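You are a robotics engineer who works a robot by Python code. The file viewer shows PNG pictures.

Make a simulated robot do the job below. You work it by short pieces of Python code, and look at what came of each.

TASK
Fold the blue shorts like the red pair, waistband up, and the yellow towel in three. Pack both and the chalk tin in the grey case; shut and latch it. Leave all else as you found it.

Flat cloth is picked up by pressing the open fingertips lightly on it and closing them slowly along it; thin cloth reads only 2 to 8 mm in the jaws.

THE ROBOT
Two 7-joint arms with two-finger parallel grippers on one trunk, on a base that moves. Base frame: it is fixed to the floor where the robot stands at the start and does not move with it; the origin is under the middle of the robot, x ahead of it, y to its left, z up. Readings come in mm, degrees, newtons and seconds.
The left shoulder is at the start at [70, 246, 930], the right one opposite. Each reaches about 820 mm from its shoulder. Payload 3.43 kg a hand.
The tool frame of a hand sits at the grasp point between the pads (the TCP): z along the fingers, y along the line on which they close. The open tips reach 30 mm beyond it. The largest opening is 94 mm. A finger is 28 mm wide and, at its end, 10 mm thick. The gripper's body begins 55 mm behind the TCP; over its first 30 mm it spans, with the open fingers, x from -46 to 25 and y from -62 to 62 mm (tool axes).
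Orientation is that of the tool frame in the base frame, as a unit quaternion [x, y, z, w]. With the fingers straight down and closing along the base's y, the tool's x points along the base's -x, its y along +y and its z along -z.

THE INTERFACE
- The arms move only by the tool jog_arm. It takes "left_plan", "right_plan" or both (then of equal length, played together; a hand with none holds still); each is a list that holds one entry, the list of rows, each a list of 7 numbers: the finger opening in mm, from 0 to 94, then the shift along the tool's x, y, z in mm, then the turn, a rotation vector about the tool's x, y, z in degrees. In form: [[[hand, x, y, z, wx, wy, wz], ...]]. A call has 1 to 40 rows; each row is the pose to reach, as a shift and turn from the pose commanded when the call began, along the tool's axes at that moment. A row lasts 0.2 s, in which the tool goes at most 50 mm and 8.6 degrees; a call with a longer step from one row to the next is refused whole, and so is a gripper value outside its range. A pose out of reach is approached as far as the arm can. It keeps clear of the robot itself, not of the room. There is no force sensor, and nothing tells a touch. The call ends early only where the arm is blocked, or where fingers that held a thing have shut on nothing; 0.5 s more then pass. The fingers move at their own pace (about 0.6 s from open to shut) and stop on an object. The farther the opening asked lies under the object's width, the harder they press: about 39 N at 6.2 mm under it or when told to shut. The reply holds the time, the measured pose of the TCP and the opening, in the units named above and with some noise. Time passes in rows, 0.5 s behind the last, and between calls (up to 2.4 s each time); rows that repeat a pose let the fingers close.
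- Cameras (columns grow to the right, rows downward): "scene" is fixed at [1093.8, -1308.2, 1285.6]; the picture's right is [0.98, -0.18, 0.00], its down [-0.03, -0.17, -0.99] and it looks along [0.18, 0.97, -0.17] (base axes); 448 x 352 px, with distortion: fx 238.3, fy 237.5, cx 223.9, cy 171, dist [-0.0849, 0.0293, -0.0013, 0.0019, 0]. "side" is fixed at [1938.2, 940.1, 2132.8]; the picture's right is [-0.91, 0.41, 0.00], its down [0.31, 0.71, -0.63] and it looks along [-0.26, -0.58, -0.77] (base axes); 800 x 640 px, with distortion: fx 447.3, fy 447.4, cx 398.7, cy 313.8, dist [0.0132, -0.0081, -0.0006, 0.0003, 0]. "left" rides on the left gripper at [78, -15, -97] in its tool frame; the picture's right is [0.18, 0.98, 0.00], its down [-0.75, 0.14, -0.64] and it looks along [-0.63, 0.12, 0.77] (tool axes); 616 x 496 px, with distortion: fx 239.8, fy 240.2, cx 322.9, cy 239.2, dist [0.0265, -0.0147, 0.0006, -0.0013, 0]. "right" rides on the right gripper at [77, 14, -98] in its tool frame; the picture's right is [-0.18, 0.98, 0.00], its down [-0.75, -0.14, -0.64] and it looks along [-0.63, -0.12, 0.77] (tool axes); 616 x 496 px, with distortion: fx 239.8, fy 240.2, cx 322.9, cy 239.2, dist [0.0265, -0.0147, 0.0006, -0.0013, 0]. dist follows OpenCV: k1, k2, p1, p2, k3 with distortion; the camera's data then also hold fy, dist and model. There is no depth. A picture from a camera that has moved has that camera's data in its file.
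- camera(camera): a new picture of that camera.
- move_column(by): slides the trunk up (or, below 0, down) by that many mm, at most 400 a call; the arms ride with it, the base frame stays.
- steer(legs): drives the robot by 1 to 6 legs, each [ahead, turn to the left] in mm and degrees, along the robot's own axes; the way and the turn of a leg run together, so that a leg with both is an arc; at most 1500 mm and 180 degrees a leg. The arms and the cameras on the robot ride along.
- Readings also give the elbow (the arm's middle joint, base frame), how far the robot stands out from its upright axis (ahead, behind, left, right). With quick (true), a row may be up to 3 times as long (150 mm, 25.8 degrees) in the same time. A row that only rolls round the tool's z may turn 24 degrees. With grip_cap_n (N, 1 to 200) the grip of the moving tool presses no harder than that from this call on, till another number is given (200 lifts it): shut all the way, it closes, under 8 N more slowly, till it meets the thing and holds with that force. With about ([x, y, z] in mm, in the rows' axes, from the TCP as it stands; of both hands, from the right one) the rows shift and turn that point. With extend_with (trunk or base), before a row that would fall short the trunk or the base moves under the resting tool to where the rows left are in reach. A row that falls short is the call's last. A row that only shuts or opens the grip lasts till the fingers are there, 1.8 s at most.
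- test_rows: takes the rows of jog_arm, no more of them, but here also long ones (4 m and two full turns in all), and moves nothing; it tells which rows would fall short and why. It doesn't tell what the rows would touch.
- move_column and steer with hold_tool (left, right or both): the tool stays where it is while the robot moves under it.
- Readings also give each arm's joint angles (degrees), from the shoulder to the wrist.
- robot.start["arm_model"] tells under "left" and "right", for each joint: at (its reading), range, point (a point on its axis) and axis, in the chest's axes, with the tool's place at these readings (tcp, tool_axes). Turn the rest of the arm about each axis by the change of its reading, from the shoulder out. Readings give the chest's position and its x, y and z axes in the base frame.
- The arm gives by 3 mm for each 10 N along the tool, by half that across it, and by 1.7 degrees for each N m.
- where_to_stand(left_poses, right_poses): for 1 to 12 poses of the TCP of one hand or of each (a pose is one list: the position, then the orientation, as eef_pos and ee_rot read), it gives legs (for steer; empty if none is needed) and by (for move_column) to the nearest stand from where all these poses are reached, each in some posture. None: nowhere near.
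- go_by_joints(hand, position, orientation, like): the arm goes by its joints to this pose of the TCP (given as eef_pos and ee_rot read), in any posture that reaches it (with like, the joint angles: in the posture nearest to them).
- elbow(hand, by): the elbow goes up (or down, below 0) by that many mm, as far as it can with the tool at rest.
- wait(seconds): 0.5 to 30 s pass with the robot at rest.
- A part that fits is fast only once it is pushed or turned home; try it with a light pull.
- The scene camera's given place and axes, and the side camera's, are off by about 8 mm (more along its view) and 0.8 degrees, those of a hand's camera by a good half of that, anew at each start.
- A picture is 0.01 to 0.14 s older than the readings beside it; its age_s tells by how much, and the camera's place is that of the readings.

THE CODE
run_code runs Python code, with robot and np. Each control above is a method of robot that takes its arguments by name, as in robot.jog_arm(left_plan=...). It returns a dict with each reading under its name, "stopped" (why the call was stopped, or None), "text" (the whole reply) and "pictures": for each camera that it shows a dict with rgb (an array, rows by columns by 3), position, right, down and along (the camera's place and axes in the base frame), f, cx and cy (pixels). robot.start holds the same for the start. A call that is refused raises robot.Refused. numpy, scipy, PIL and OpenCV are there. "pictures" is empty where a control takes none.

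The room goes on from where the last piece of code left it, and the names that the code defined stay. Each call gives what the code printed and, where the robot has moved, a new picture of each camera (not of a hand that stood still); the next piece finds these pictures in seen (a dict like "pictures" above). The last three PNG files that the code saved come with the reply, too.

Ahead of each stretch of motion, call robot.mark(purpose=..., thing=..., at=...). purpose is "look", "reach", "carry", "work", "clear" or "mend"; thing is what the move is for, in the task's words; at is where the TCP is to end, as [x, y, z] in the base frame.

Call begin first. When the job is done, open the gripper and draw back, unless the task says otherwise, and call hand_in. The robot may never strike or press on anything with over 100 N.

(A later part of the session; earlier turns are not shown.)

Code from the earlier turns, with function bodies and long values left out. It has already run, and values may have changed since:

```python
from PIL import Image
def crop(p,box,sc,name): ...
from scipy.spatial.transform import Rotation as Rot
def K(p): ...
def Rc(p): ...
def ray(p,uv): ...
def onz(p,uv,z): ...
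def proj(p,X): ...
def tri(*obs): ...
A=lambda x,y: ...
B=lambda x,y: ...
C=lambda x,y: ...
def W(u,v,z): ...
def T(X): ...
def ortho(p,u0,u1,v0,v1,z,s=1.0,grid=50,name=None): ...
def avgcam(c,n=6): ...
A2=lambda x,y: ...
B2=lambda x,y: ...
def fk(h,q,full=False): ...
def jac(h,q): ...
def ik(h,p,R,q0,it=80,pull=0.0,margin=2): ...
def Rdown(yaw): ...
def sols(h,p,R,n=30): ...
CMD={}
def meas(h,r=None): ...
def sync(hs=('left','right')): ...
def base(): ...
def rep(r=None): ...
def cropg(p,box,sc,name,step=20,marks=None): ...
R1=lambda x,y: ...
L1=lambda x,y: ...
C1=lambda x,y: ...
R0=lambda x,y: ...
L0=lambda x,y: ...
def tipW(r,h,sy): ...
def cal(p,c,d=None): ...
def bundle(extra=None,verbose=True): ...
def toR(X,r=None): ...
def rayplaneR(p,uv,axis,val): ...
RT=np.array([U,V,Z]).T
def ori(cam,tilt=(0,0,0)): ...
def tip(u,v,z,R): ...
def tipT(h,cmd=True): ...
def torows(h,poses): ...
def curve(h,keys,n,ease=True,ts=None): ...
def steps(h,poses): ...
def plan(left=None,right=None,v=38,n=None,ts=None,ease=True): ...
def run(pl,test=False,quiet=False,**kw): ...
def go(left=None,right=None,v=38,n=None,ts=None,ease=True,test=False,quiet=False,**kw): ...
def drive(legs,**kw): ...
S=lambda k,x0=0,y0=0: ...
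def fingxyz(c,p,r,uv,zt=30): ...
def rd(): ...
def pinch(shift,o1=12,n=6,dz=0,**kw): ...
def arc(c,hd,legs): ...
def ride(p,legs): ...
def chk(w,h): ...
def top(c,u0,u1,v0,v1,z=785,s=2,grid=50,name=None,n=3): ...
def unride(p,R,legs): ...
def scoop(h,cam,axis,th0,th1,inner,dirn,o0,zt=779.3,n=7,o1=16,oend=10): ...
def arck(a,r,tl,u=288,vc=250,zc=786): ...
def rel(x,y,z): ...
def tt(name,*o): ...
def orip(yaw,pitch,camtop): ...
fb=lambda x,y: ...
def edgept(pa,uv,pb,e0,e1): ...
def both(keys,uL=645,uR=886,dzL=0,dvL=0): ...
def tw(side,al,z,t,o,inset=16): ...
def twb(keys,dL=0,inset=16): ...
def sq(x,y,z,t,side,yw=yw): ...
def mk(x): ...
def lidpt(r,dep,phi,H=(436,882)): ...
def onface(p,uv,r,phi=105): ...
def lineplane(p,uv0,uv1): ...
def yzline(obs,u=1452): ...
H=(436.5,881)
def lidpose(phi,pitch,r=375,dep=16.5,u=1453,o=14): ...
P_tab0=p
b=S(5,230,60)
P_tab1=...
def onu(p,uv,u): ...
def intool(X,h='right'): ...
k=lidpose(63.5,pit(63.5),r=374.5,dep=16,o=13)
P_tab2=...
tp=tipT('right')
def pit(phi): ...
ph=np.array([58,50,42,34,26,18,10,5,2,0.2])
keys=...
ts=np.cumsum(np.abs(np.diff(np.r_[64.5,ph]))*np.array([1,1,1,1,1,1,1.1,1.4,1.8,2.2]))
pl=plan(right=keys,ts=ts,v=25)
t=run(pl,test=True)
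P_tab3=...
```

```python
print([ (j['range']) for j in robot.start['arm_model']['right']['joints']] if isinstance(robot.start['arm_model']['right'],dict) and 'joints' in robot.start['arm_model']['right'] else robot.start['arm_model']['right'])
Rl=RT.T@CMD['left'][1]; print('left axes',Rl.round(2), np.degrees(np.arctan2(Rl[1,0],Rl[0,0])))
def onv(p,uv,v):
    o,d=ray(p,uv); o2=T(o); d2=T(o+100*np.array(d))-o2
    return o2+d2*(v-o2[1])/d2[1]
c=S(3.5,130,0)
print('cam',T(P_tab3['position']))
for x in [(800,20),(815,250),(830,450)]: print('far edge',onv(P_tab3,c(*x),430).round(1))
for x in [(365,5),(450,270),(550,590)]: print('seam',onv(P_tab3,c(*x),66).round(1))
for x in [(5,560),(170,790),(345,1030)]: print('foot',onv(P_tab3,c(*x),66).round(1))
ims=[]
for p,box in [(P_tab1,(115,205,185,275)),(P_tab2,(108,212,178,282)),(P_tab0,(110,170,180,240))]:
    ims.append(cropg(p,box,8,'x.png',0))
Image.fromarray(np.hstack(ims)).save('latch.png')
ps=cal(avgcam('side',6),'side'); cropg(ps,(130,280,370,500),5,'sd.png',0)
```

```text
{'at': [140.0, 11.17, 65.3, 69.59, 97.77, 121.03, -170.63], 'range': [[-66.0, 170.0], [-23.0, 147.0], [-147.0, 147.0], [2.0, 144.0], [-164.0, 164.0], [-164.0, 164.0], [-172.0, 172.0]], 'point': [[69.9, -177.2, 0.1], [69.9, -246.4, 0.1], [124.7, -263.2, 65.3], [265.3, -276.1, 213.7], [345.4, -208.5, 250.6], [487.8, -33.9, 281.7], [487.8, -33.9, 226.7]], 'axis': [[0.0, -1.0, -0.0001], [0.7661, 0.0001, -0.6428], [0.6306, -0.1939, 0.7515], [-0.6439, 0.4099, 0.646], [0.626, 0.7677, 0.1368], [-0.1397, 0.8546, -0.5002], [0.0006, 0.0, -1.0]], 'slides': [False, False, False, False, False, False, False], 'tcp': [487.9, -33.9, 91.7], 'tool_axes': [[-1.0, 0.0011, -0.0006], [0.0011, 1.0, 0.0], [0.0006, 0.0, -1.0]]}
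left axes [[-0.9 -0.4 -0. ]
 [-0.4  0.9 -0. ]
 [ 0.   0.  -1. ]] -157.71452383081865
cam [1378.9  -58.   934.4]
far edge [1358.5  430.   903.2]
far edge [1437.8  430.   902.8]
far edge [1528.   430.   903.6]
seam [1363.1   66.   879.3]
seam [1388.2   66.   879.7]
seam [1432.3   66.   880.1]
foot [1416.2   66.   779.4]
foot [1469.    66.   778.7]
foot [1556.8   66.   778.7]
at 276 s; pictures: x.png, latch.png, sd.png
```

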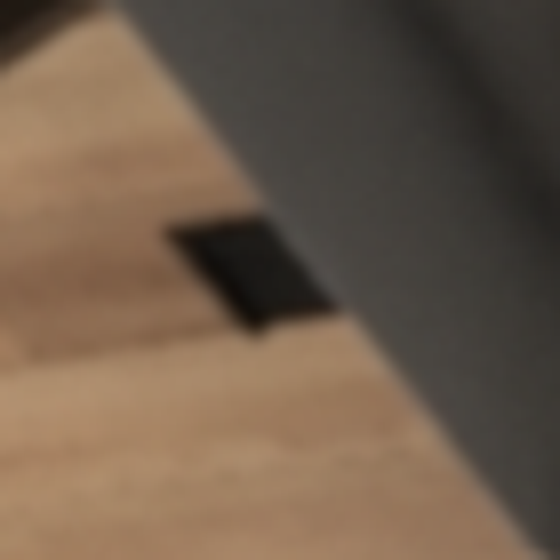

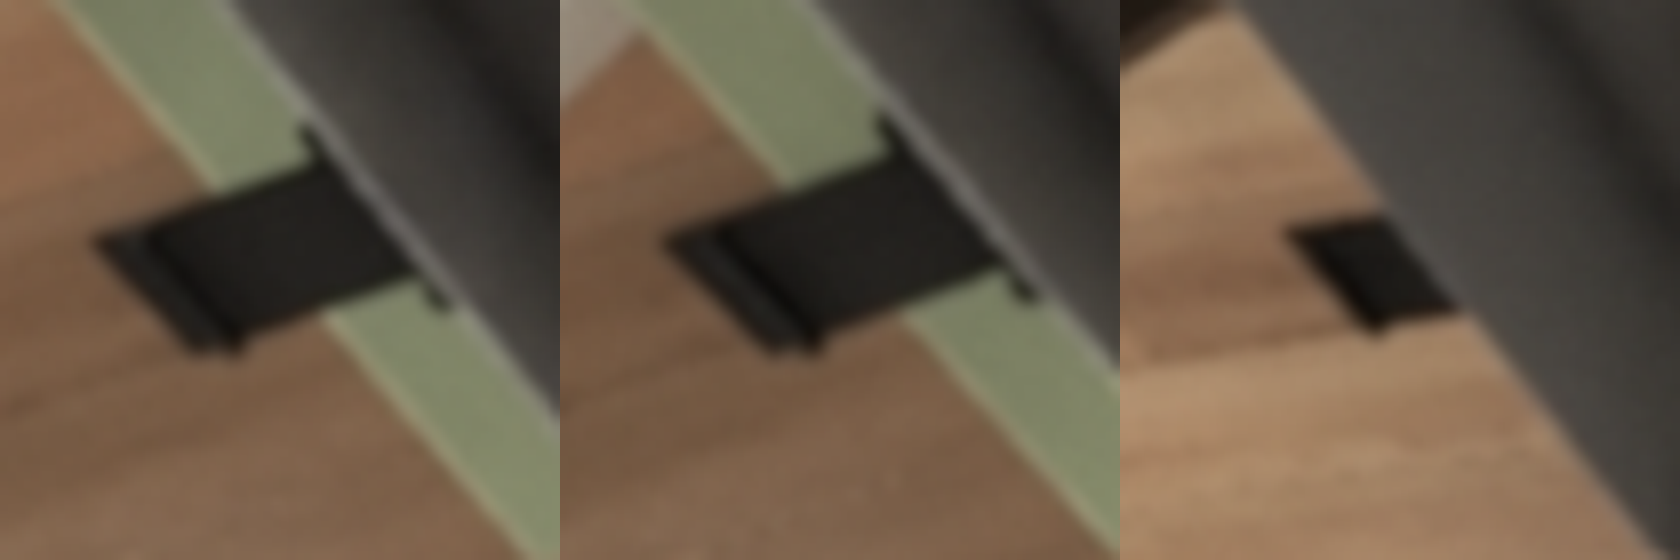

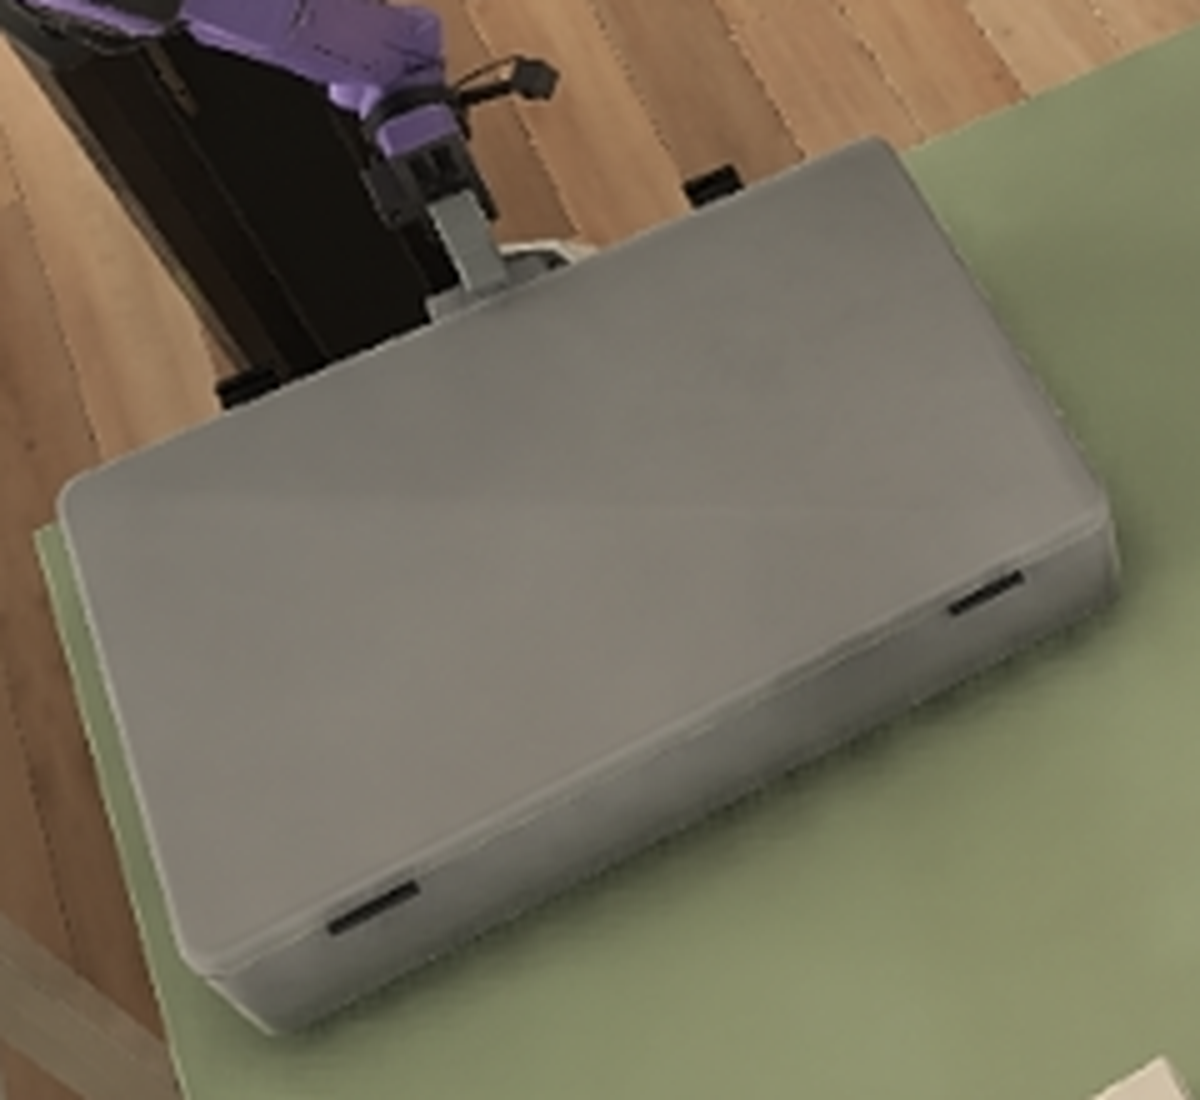

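```python
s1=S(8,115,205); s0=S(8,110,170); s2=S(8,108,212); sd=S(5,130,280)
tt('tip-near',(P_tab1,s1(92,242)),(P_tab0,s0(163,232)),(P_tab2,s2(100,244)))
tt('tip-near+side',(P_tab1,s1(92,242)),(P_tab0,s0(163,232)),(ps,sd(272,366)))
tt('tip-far+side',(P_tab1,s1(195,355)),(ps,sd(215,385)))
for z in (845,850,855):
    print(z,[np.round(T(onz(P_tab1,s1(*x),z)),1) for x in [(92,242),(195,355),(312,157),(418,277),(150,238),(240,357)]])
    print('  left latch',[np.round(T(onz(ps,sd(*x),z)),1) for x in [(682,185),(732,165)]],'right',[np.round(T(onz(ps,sd(*x),z)),1) for x in [(215,385),(272,366)]])
Rl1=ori(202,(0,0,0))
for cam,pt in [(202,(1420,140,930)),(202,(1400,130,930))]:
    R_=ori(cam,12*np.array([np.sin(np.radians(80)),-np.cos(np.radians(80)),0]))
    print((RT.T@R_).round(2))
```

```text
tip-near [1608.9  -11.5  843.2] [0.7, 1.2, 0.5]
tip-near+side [1610.3  -11.8  839.2] [1.5, 3.1, 4.3]
tip-far+side [1649.1  -14.   836.8] [1.2, 1.2]
845 [array([1607.4,  -10.2,  845. ]), array([1645.9,  -10.6,  845. ]), array([1604.9,   43.7,  845. ]), array([1646.2,   45.5,  845. ]), array([1611.3,    0.8,  845. ]), array([1650.9,   -2.5,  845. ])]
  left latch [array([1305.5,   -7.5,  845. ]), array([1266.4,   -6.4,  845. ])] right [array([1646.8,   -5.3,  845. ]), array([1608.9,   -0.9,  845. ])]
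850 [array([1605.2,   -7.5,  850. ]), array([1643.3,   -7.9,  850. ]), array([1602.7,   45.8,  850. ]), array([1643.6,   47.7,  850. ]), array([1609.1,    3.4,  850. ]), array([1648.2,    0.1,  850. ])]
  left latch [array([1305.9,   -3. ,  850. ]), array([1267. ,   -1.9,  850. ])] right [array([1645.9,   -0.9,  850. ]), array([1608.1,    3.5,  850. ])]
855 [array([1602.9,   -4.8,  855. ]), array([1640.7,   -5.2,  855. ]), array([1600.5,   48. ,  855. ]), array([1641. ,   49.8,  855. ]), array([1606.8,    6. ,  855. ]), array([1645.5,    2.8,  855. ])]
  left latch [array([1306.3,    1.4,  855. ]), array([1267.6,    2.5,  855. ])] right [array([1645.1,    3.6,  855. ]), array([1607.4,    7.9,  855. ])]
[[-0.9 -0.4  0. ]
 [-0.4  0.9  0.2]
 [-0.1  0.2 -1. ]]
[[-0.9 -0.4  0. ]
 [-0.4  0.9  0.2]
 [-0.1  0.2 -1. ]]
at 276 s; pictures: none, as the robot has not moved
```

```python
RL=ori(202,14*np.array([np.sin(np.radians(112+90-90)),-np.cos(np.radians(112)),0]))
# lean the left hand about its closing axis so both tips stay level
def lean(cam,deg):
    a=np.radians(cam); return ori(cam,deg*np.array([-np.sin(a),np.cos(a),0]))
for cam,dg in [(202,0),(225,15),(240,18)]:
    print(cam,dg,(RT.T@lean(cam,dg))[:,2].round(2),(RT.T@lean(cam,dg))[:,1].round(2))
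RL=lean(235,16)
def Rp(p): return ori(180,(p,0,0))
for pch in (60,):
    kr=[((1452,25,903),Rp(79),13),((1490,-22,893),Rp(73),0),((1575,-45,845),Rp(64),0),((1626,-45,822),Rp(pch),0)]
    kl=[((1150,-110,1005),lean(210,4),30),((1320,65,975),lean(227,12),30),((1400,150,922),RL,30)]
    pl=plan(left=kl,right=kr,v=40); print(len(pl['right']))
    t=run(pl,test=True)
```

```text
202 0 [ 0.  0. -1.] [-0.4  0.9  0. ]
225 15 [ 0.2  0.2 -1. ] [-0.7  0.7  0. ]
240 18 [ 0.1  0.3 -0.9] [-0.9  0.5 -0. ]
16
every row is in reach
at 276 s; pictures: scene, side
```

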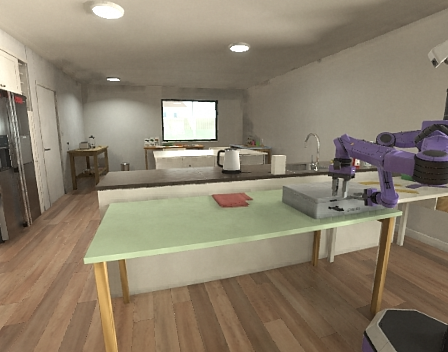

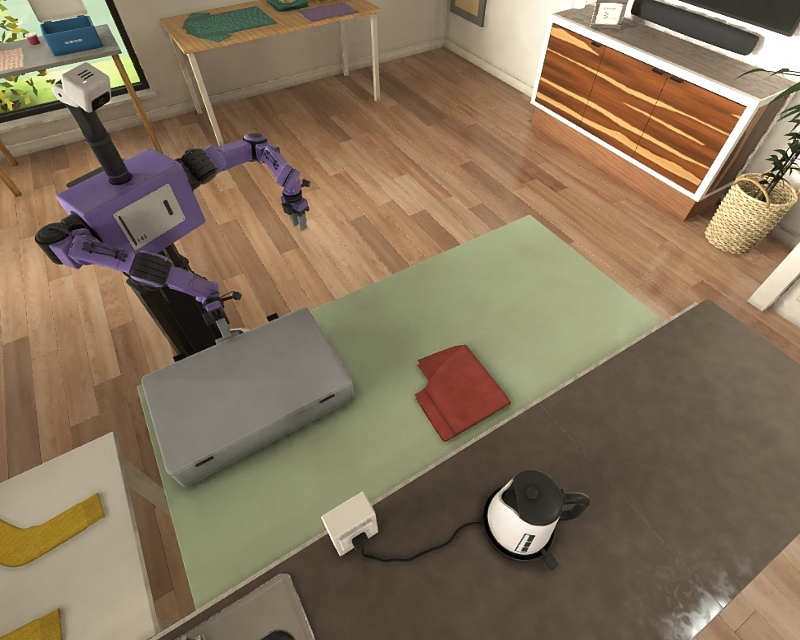

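```python
kr=[((1452,25,897),Rp(79),13),((1490,-22,888),Rp(73),0),((1575,-45,845),Rp(64),0),((1626,-40,820),Rp(60),0)]
kl=[((1150,-110,1005),lean(210,4),30),((1335,85,975),lean(227,12),30),((1420,178,918),RL,30)]
pl=plan(left=kl,right=kr,v=40); print(len(pl['right']))
for p_,R_,o_ in pl['right'][:7]: print(T(p_+30*R_[:,2]).round(1),round(o_,1))
t=run(pl,test=True)
if 'every row' in t['text']:
    robot.mark(purpose='reach',thing='right latch of the grey case (left hand: lid, to steady the case)',at=[float(x) for x in pl['right'][-1][0]])
    r=run(pl)
    p=cal(avgcam('right',4),'right'); P_l0=p
    cropg(p,(200,20,450,260),5,'tab.png',0)
    P_left0=cal(avgcam('left',4),'left')
```

```text
17
[1452.    57.3  898.3] 13.0
[1452.    46.3  898.1] 13.0
[1452.    30.1  897.3] 13.0
[1454.4   14.4  896.1] 10.5
[1464.5   -1.2  893.9] 6.8
[1478.5  -14.4  890.9] 3.1
[1492.   -23.1  887.4] 0.0
every row is in reach
t 279.7 stopped None chest [1552.7 -384.2 1254.5] head 112.4
  left [1414.7  172.6  946.2] err [-0.6  1.4 -0.6] open 30.4 q [ 96  -3  57  63 -54 -56  17] elb [1226. -132. 1267.]
  right [1626.1  -65.7  835.1] err [0.1 0.3 0.1] open 0.0 q [ 78  -8  18 124 -21 141  42] elb [1605.    8. 1166.]
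at 280 s; pictures: scene, right, left, side, tab.png
```

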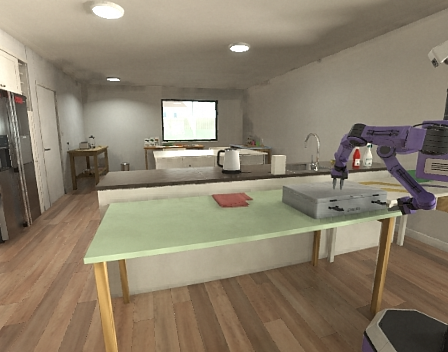

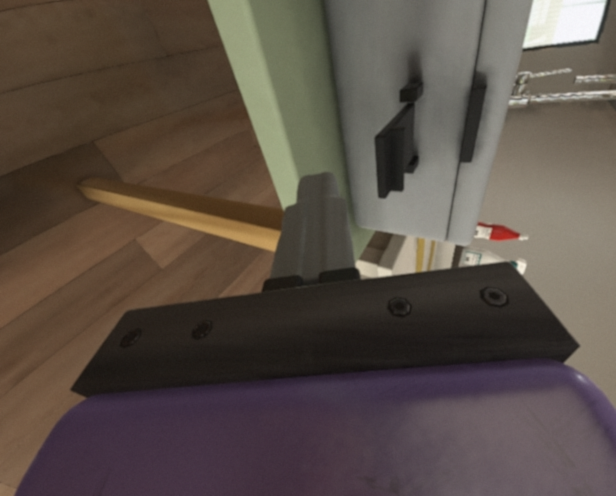

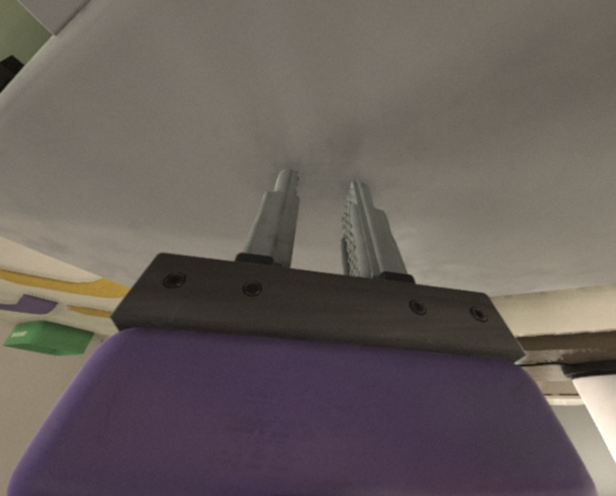

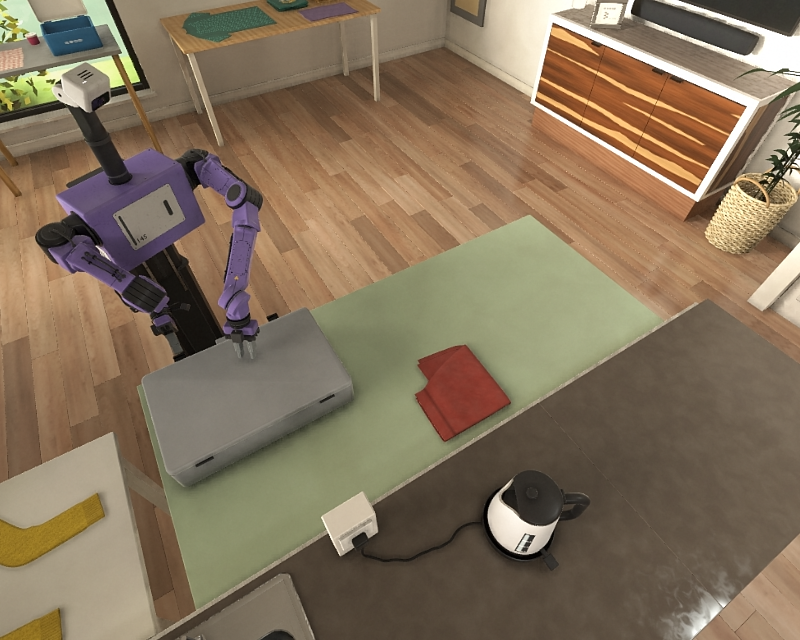

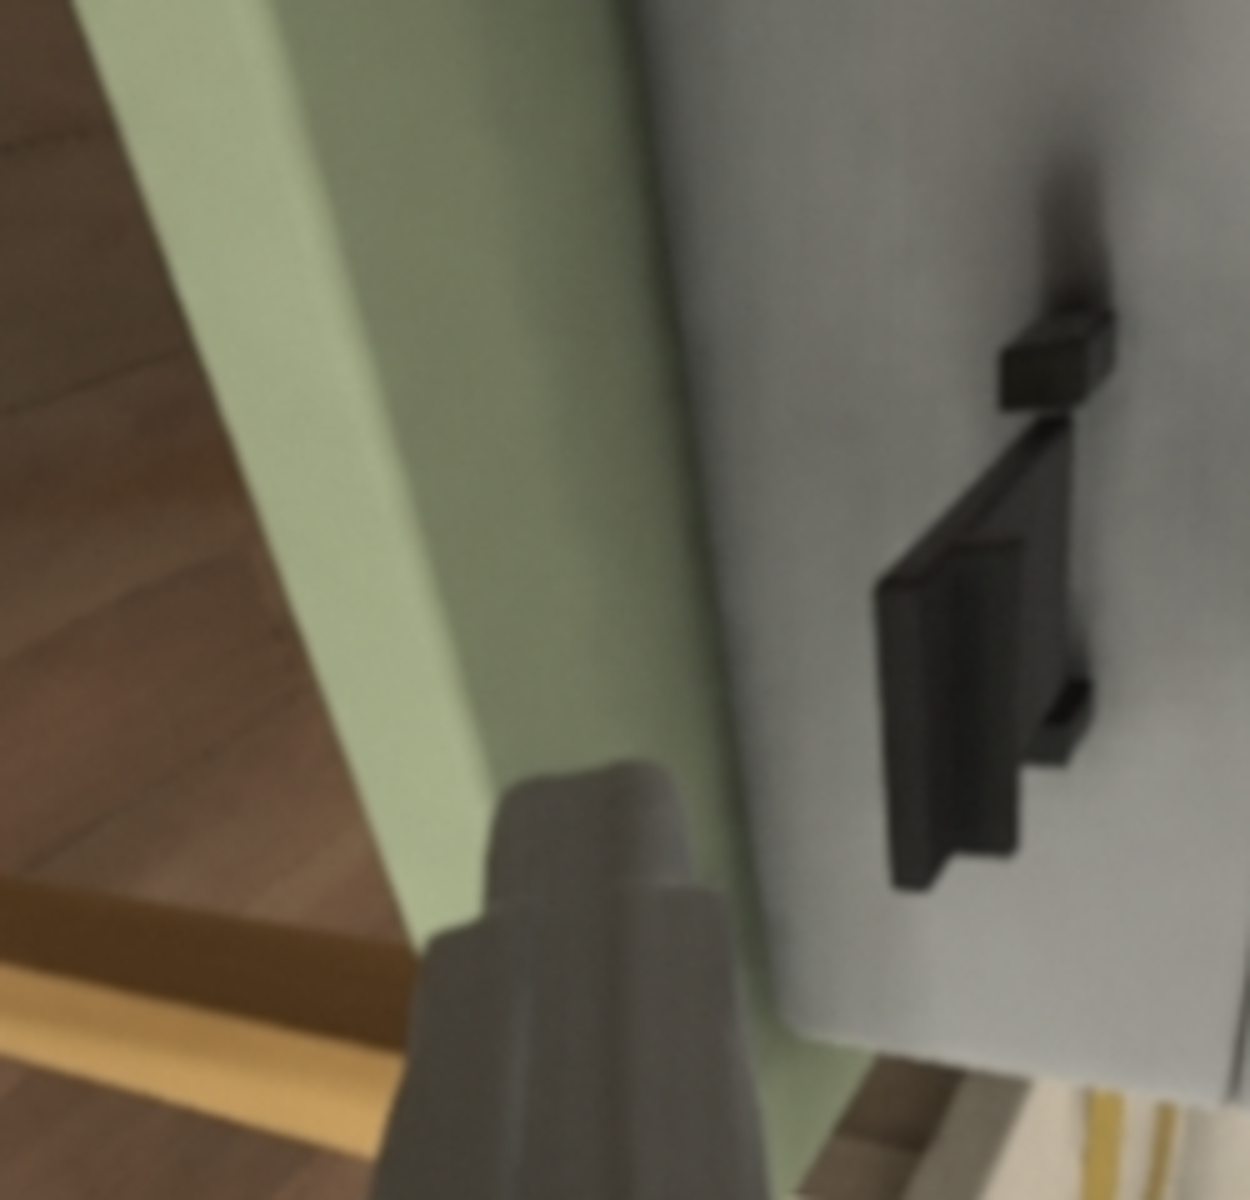

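```python
e=S(5,200,20)
tt('tip near top',(P_tab1,s1(92,242)),(P_l0,e(915,582)))
tt('tip far top',(P_tab1,s1(195,355)),(P_l0,e(928,888)))
tt('hook near top',(P_tab1,s1(150,236)),(P_l0,e(1022,542)))
tt('hook far top',(P_tab1,s1(240,357)),(P_l0,e(1016,855)))
tt('lug near',(P_tab1,s1(300,128)),(P_l0,e(1086,340)))
tt('lug far',(P_tab1,s1(440,312)),(P_l0,e(1066,765)))
for u0 in (1605,1608):
    print(u0,{n:onu(P_l0,e(*x),u0).round(1)[1:].tolist() for n,x in dict(tipbot=(876,585),tiptop=(915,582),hookbase=(948,548),hooktop=(1022,542),rootbot=(1043,420),roottop=(1072,418)).items()})
print('lug on wall',[onv(P_l0,e(*x),66).round(1) for x in [(1045,316),(1114,314),(1092,682),(1093,715)]])
cropg(P_l0,(360,50,520,260),6,'tab.png',0)
```

```text
tip near top [1603.7   -7.8  847.9] [2.2, 2.2]
tip far top [1642.4   -7.8  848.4] [1.7, 1.7]
hook near top [1604.3    7.2  855.2] [1.8, 1.8]
hook far top [1643.3    4.3  856.3] [1.5, 1.5]
lug near [1592.6   48.8  851.1] [1.4, 1.4]
lug far [1652.6   48.2  852. ] [1.7, 1.7]
1605 {'tipbot': [0.8, 839.0], 'tiptop': [1.6, 843.6], 'hookbase': [12.9, 843.8], 'hooktop': [14.2, 852.5], 'rootbot': [67.9, 840.4], 'roottop': [67.7, 844.7]}
1608 {'tipbot': [9.2, 835.7], 'tiptop': [10.0, 840.5], 'hookbase': [21.9, 840.8], 'hooktop': [23.4, 850.0], 'rootbot': [80.2, 837.1], 'roottop': [80.0, 841.7]}
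lug on wall [array([1591.1,   66. ,  840.6]), array([1591.8,   66. ,  850.1]), array([1644.9,   66. ,  850.5]), array([1650.7,   66. ,  851. ])]
at 280 s; pictures: tab.png
```

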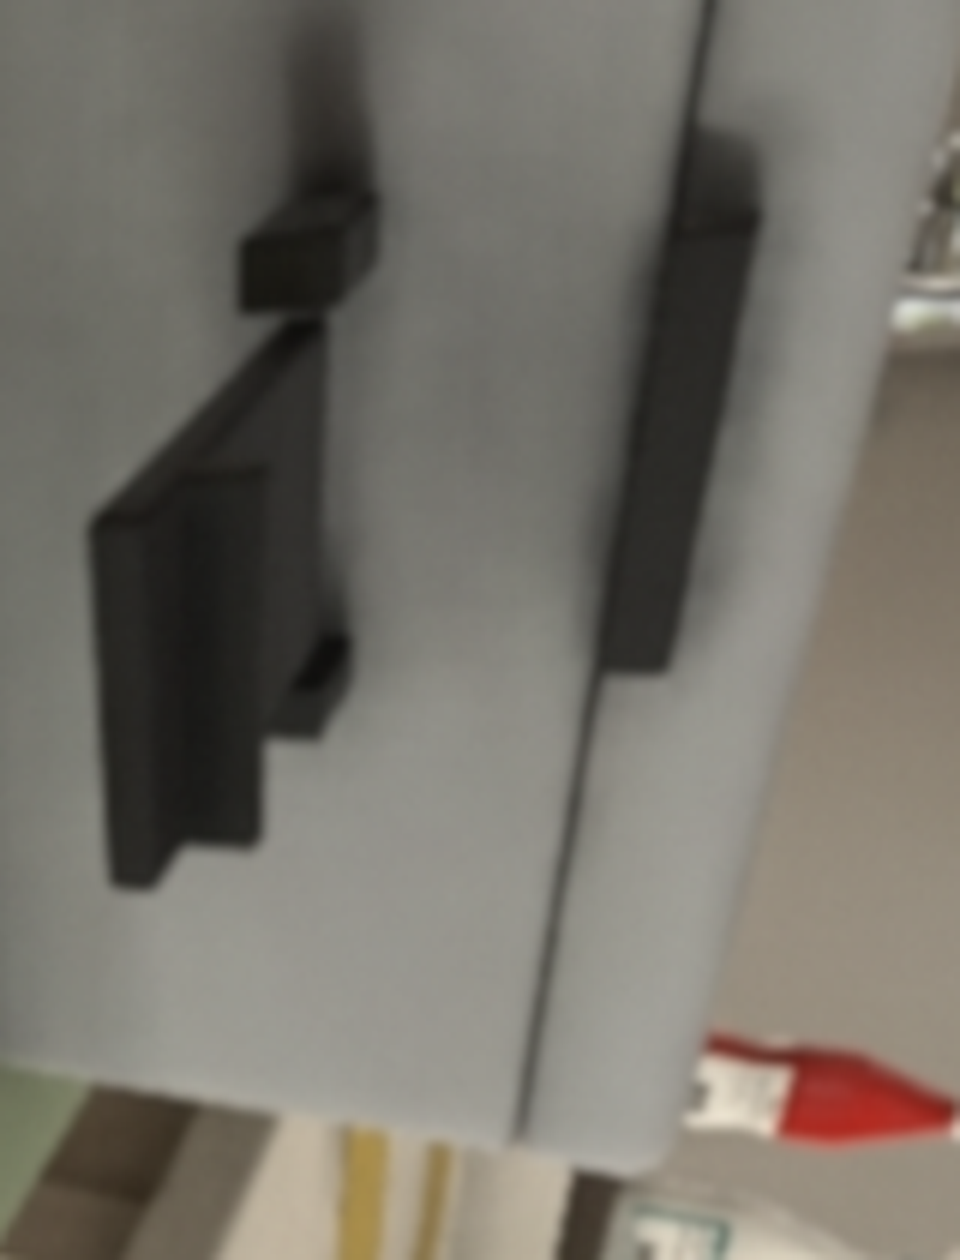

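```python
u0=1601.7
print(u0,{n:onu(P_l0,e(*x),u0).round(1)[1:].tolist() for n,x in dict(tipbot=(876,585),tiptop=(915,582),hookbase=(948,548),hooktop=(1022,542),rootbot=(1043,420),roottop=(1072,418)).items()})
g=S(6,360,50)
print('catch',[onv(P_l0,g(*x),v_).round(1) for x,v_ in [((762,210),66),((670,238),59),((753,230),59),((600,672),59),((667,672),59)]])
PV=np.array([53.5,846.]); 
def latchkey(u,th,extra=0,rho=50,p=60):
    a=np.radians(th); q=np.radians(p)
    E=PV+rho*np.array([-np.cos(a),np.sin(a)])+2*np.array([-np.sin(a),-np.cos(a)])+np.array([extra,0])
    tp=E-8.5*np.array([np.cos(q),np.sin(q)]); return ((u,tp[0],tp[1]),Rp(p),0)
kr=[((1623,-12,821),Rp(60),0),((1621,-2,826),Rp(60),0)]+[latchkey(1621,th) for th in (5,20,35,50,65,78,90)]+[latchkey(1621,90,3)]
for k in kr: print(np.round(k[0],1))
pr=plan(right=kr,v=12)['right']; n=len(pr); print(n)
pL=plan(left=[((1420,178,899.5),RL,30)],n=4)['left']; pL=pL+[pL[-1]]*(n-4)
pl={'left':pL,'right':pr}
t=run(pl,test=True)
if 'every row' in t['text']:
    robot.mark(purpose='work',thing='right latch of the grey case (snap it shut)',at=[float(x) for x in pl['right'][-1][0]])
    r=run(pl)
    p=cal(avgcam('right',4),'right'); P_l1=p
    cropg(p,(170,20,420,260),5,'tab.png',0)
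    print(tipT('right',False),tipT('left',False))
```

```text
1601.7 {'tipbot': [-8.3, 842.7], 'tiptop': [-7.6, 846.9], 'hookbase': [3.0, 847.1], 'hooktop': [4.2, 855.2], 'rootbot': [54.4, 843.9], 'roottop': [54.3, 847.9]}
catch [array([1597.1,   66. ,  889.5]), array([1597.4,   59. ,  881.7]), array([1597.4,   59. ,  889.2]), array([1645.4,   59. ,  882.6]), array([1645.2,   59. ,  889.9])]
[1623  -12  821]
[1621   -2  826]
[1621.    -0.7  841. ]
[1621.     1.6  853.9]
[1621.     7.1  865.7]
[1621.    15.6  875.7]
[1621.    26.3  883.1]
[1621.    36.9  887.1]
[1621.    47.2  888.6]
[1621.    50.2  888.6]
15
every row is in reach
t 283.3 stopped None chest [1552.9 -387.2 1254.7] head 112.4
  left [1414.5  172.6  935.5] err [-0.8  1.4  7.2] open 30.0 q [ 94  -4  56  61 -54 -55  16] elb [1229. -131. 1259.]
  right [1620.9   18.7  904.1] err [-0.1 -5.6  0.5] open 0.0 q [ 98  10  21 135 -20 126  38] elb [1681.   56. 1265.]
[1620.8   44.5  888.8] [1419.2  179.5  906.7]
at 283 s; pictures: scene, right, left, side, tab.png
```

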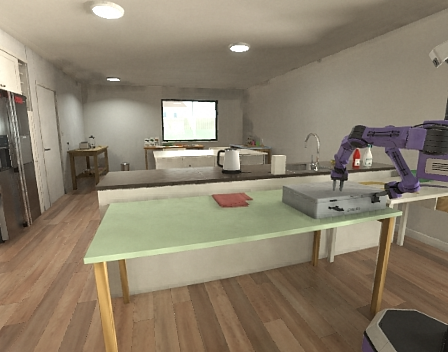

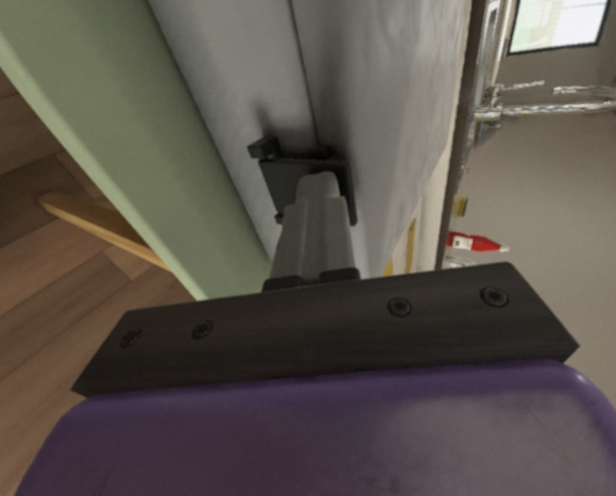

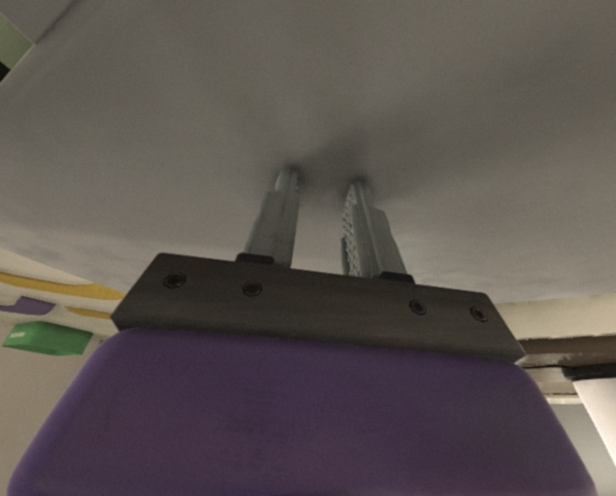

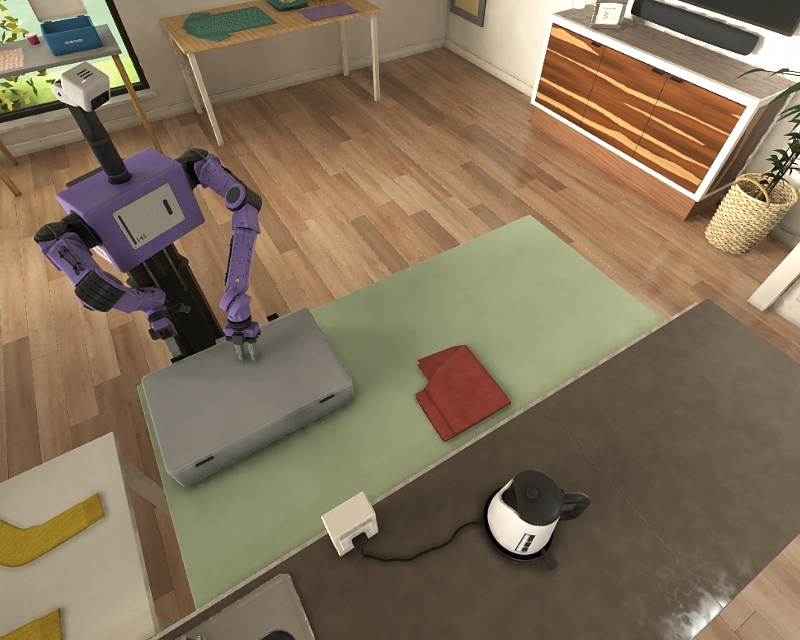

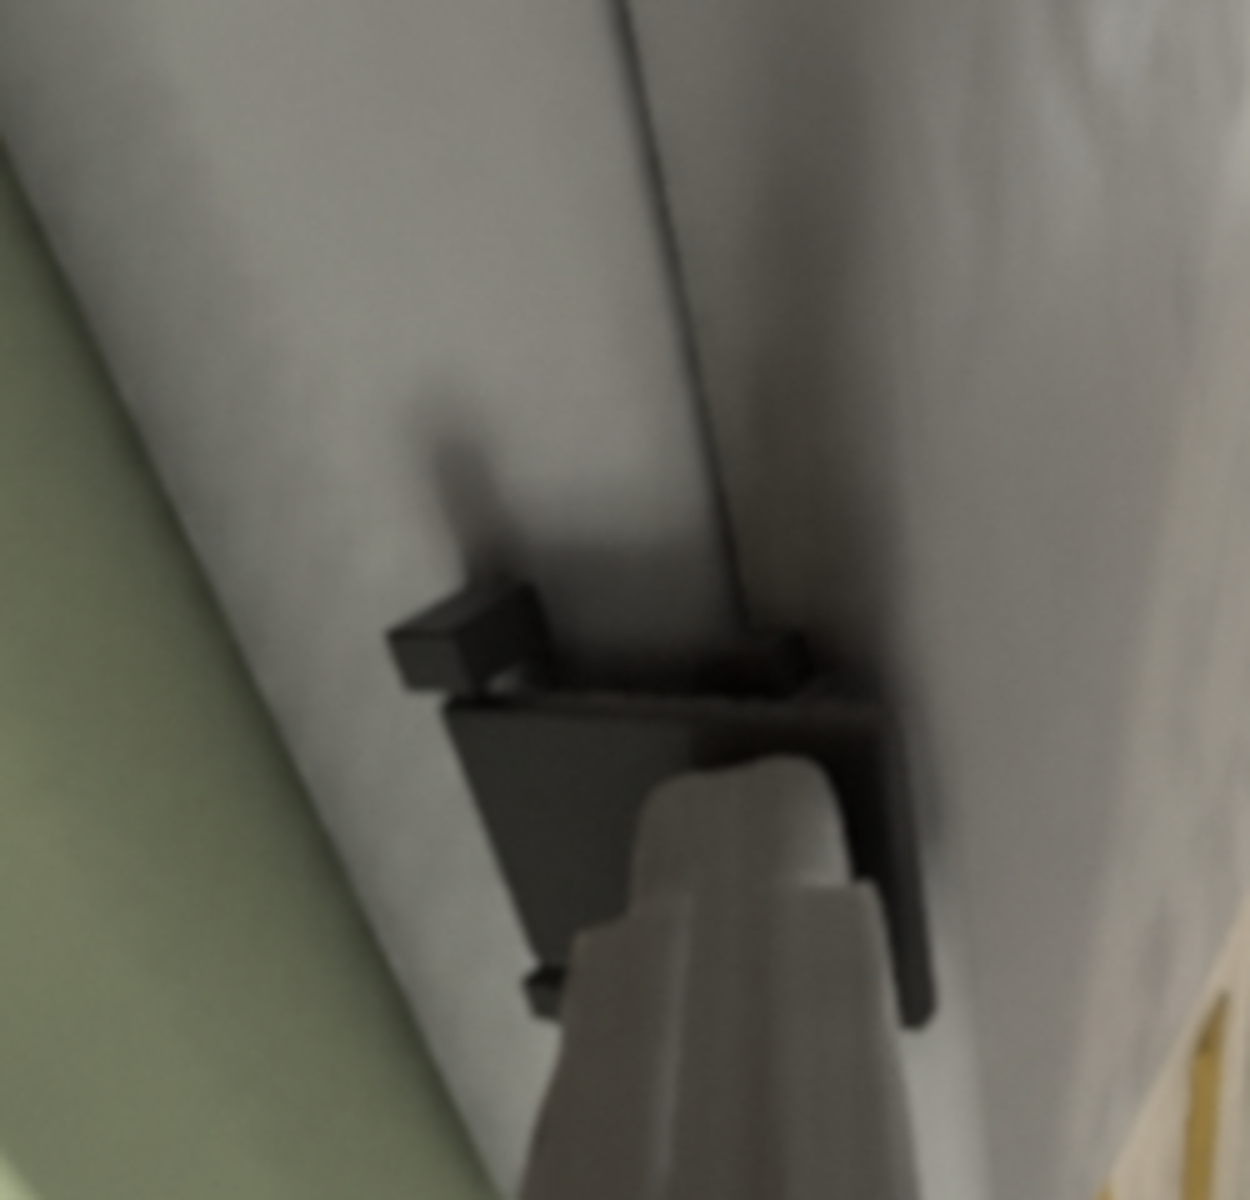

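```python
e1=S(5,170,20)
print('lug wall',[onv(P_l1,e1(*x),66).round(1) for x in [(468,588),(532,586)]],'lug front',[onv(P_l1,e1(*x),48).round(1) for x in [(386,634),(452,630)]])
tt('lug near front bot',(P_l0,g(238,242)),(P_l1,e1(386,634)))
tt('lug near front top',(P_l0,g(340,230)),(P_l1,e1(452,630)))
tt('lug near wall top',(P_l0,g(378,196)),(P_l1,e1(532,586)))
tt('catch wall top',(P_l0,g(762,210)),(P_l1,e1(803,632)))
for u0 in (1601,1601.7):
    A=onu(P_l1,e1(445,708),u0); B=onu(P_l1,e1(885,720),u0); print(u0,A.round(1),B.round(1),np.degrees(np.arctan2(B[2]-A[2],A[1]-B[1])),np.linalg.norm(A-B))
for u1 in (1641,1641.7): print(onu(P_l1,e1(908,1027),u1).round(1),onu(P_l1,e1(934,1010),u1).round(1))
p=cal(avgcam('right',12),'right'); P_l1=p
im=cropg(p,(235,125,375,235),9,'x.png',0).astype(float); im=np.clip((im/110)**0.8*255,0,255).astype(np.uint8); Image.fromarray(im).save('tab.png')
```

```text
lug wall [array([1593. ,   66. ,  835.6]), array([1592.8,   66. ,  847.2])] lug front [array([1592.1,   48. ,  837.9]), array([1591.4,   48. ,  849.7])]
lug near front bot [1591.2   46.4  839.8] [0.2, 0.2]
lug near front top [1591.1   47.2  850.6] [0.0, 0.0]
lug near wall top [1591.1   61.9  851.2] [0.1, 0.1]
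catch wall top [1596.5   62.4  889.6] [0.2, 0.2]
1601 [1601.    47.1  844.5] [1601.    50.7  905.3] 93.36774443866415 60.86035930461678
1601.7 [1601.7   48.5  842.9] [1601.7   52.1  904.5] 93.36774443866413 61.67929531301326
[1641.    49.4  903.6] [1641.    53.6  905.3]
[1641.7   50.2  903.2] [1641.7   54.4  904.9]
at 283 s; pictures: x.png, tab.png
```

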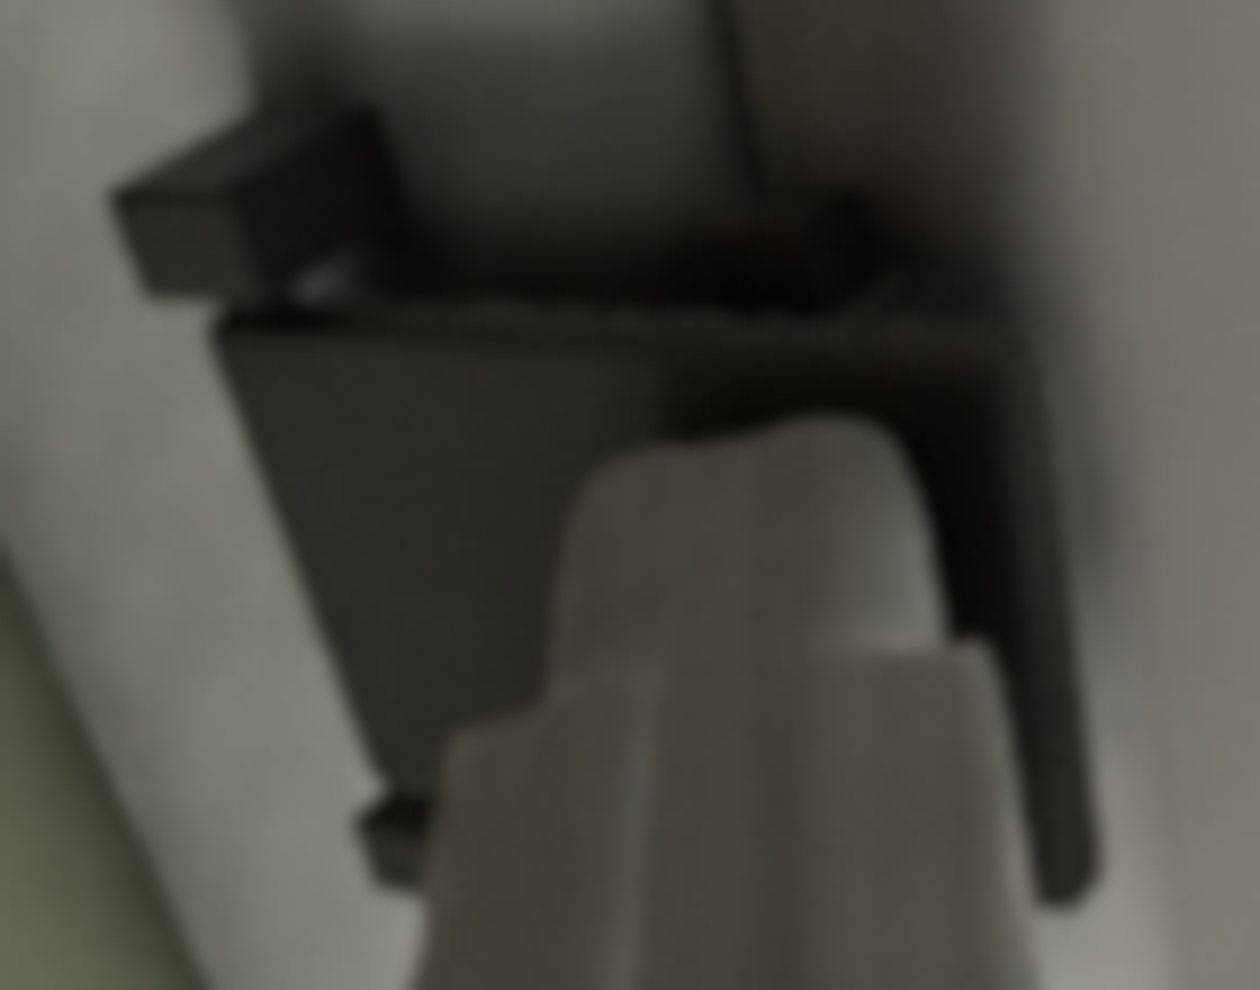

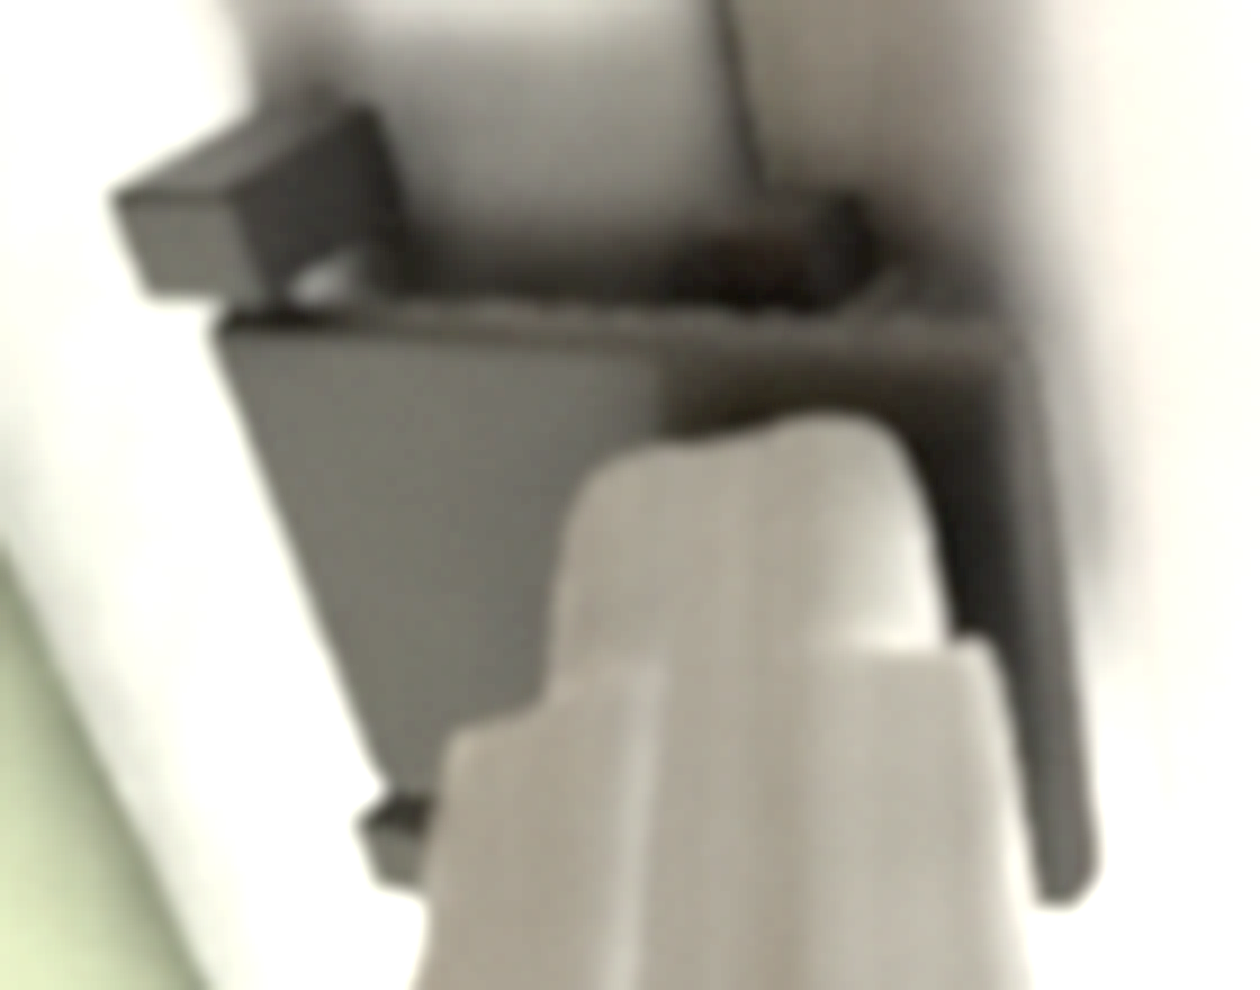

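```python
kr=[((1621,22,888),Rp(60),0),((1570,-25,876),Rp(60),0),((1420,-45,838),Rp(60),0),((1285,-35,820),Rp(60),0)]
pl=plan(right=kr,v=38); print(len(pl['right']))
t=run(pl,test=True)
if 'every row' in t['text']:
    robot.mark(purpose='reach',thing='left latch of the grey case',at=[float(x) for x in pl['right'][-1][0]])
    r=run(pl)
    p=cal(avgcam('right',6),'right'); P_l2=p
    cropg(p,(270,20,520,290),4.5,'tab.png',0)
    ps=cal(avgcam('side',6),'side'); cropg(ps,(100,230,370,500),4,'sd.png',0)
```

```text
15
right hand would fall short: row 14, 15 (row 14: the arm would meet the robot's body; short by 19.0 mm and 0.0 degrees; the last pose is in reach with the trunk moved by -100.0 mm; with extend_with the robot looks for a place from which the rows are in reach)
at 283 s; pictures: scene, side
```

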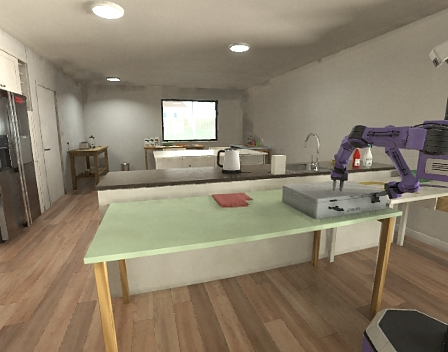

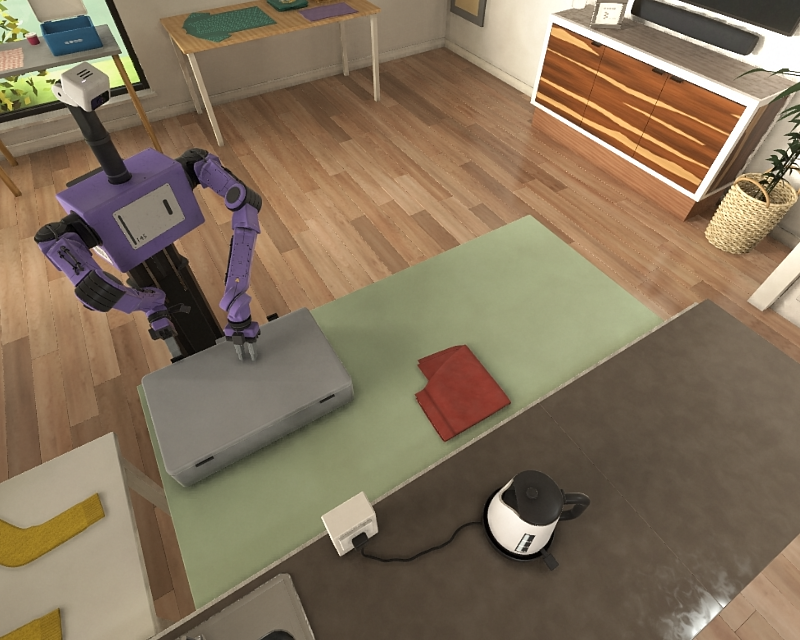

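```python
def Ry(p,y): return Rot.from_euler('z',y,degrees=True).as_matrix()@Rp(p)
def latchkey2(u,th,extra=0,rho=50,p=60,y=0,PV=np.array([47.5,846.])):
    a=np.radians(th); R_=Ry(p,y); Rt=RT.T@R_
    E=PV+rho*np.array([-np.cos(a),np.sin(a)])+2*np.array([-np.sin(a),-np.cos(a)])+np.array([extra,0])
    up=Rt[:,1]*np.sign(Rt[2,1])
    tp=np.array([u,E[0],E[1]])-8.5*up-np.array([0,6*np.sin(np.radians(abs(y))),0]); return (tuple(tp),R_,0)
for p_,y_ in [(60,10),(57,14),(55,20)]:
    kr=[((1621,22,888),Rp(60),0),((1570,-25,876),Ry(60,y_*0.15),0),((1420,-45,838),Ry(p_,y_*0.6),0),((1292,-35,820),Ry(p_,y_),0)]
    k2=[((1286,-8,826),Ry(p_,y_),0)]+[latchkey2(1286,th,p=p_,y=y_) for th in (5,20,35,50,65,78,90)]+[latchkey2(1286,90,5,p=p_,y=y_)]
    pl=plan(right=kr+k2,v=38); print(p_,y_,len(pl['right']))
    t=run(pl,test=True)
```

```text
60 10 19
every row is in reach
57 14 19
every row is in reach
55 20 19
every row is in reach
at 283 s; pictures: scene, side
```

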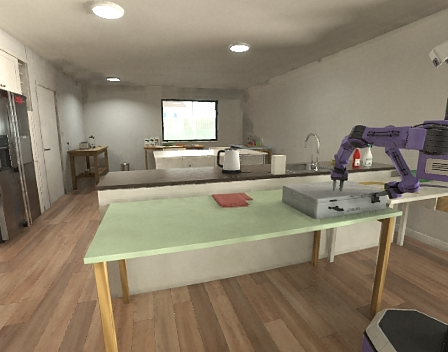

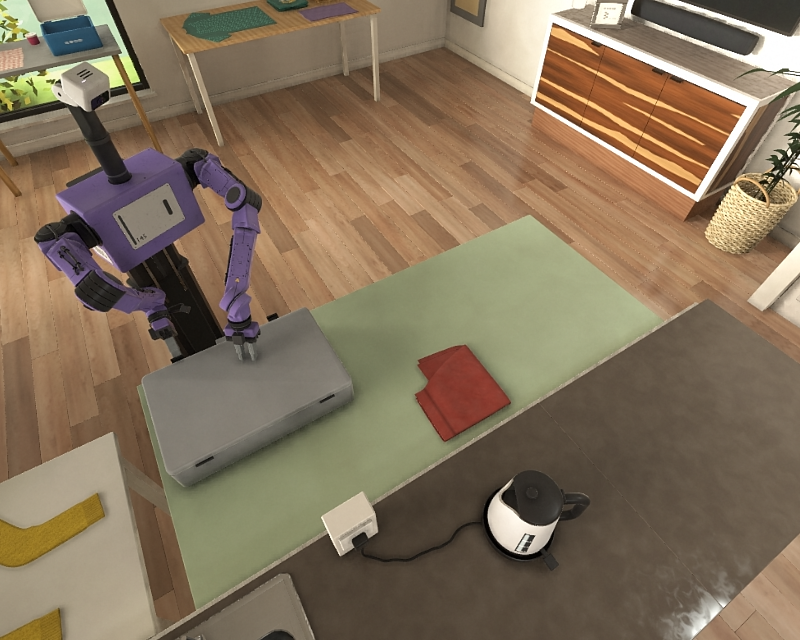

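```python
p_,y_=59,12
kr=[((1621,22,888),Rp(60),0),((1570,-25,876),Ry(60,y_*0.15),0),((1420,-45,838),Ry(p_,y_*0.6),0),((1291,-35,820),Ry(p_,y_),0)]
pl=plan(right=kr,v=38); print(len(pl['right']))
t=run(pl,test=True)
if 'every row' in t['text']:
    robot.mark(purpose='reach',thing='left latch of the grey case',at=[float(x) for x in pl['right'][-1][0]])
    r=run(pl)
    p=cal(avgcam('right',6),'right'); P_l2=p
    cropg(p,(270,20,520,290),4.5,'tab.png',0)
    ps=cal(avgcam('side',6),'side'); cropg(ps,(100,230,370,500),4,'sd.png',0)
```

```text
14
every row is in reach
t 287.2 stopped None chest [1552.6 -386.2 1254.8] head 112.4
  left [1414.5  172.7  935.4] err [-0.8  1.5  7.1] open 30.0 q [ 94  -4  56  61 -54 -55  16] elb [1229. -131. 1259.]
  right [1296.1  -60.2  835.5] err [-0.3 -0.   0. ] open 0.0 q [ 62 -18  54  75 -21 117   1] elb [1563.  -57. 1113.]
at 287 s; pictures: scene, right, side, tab.png, sd.png
```

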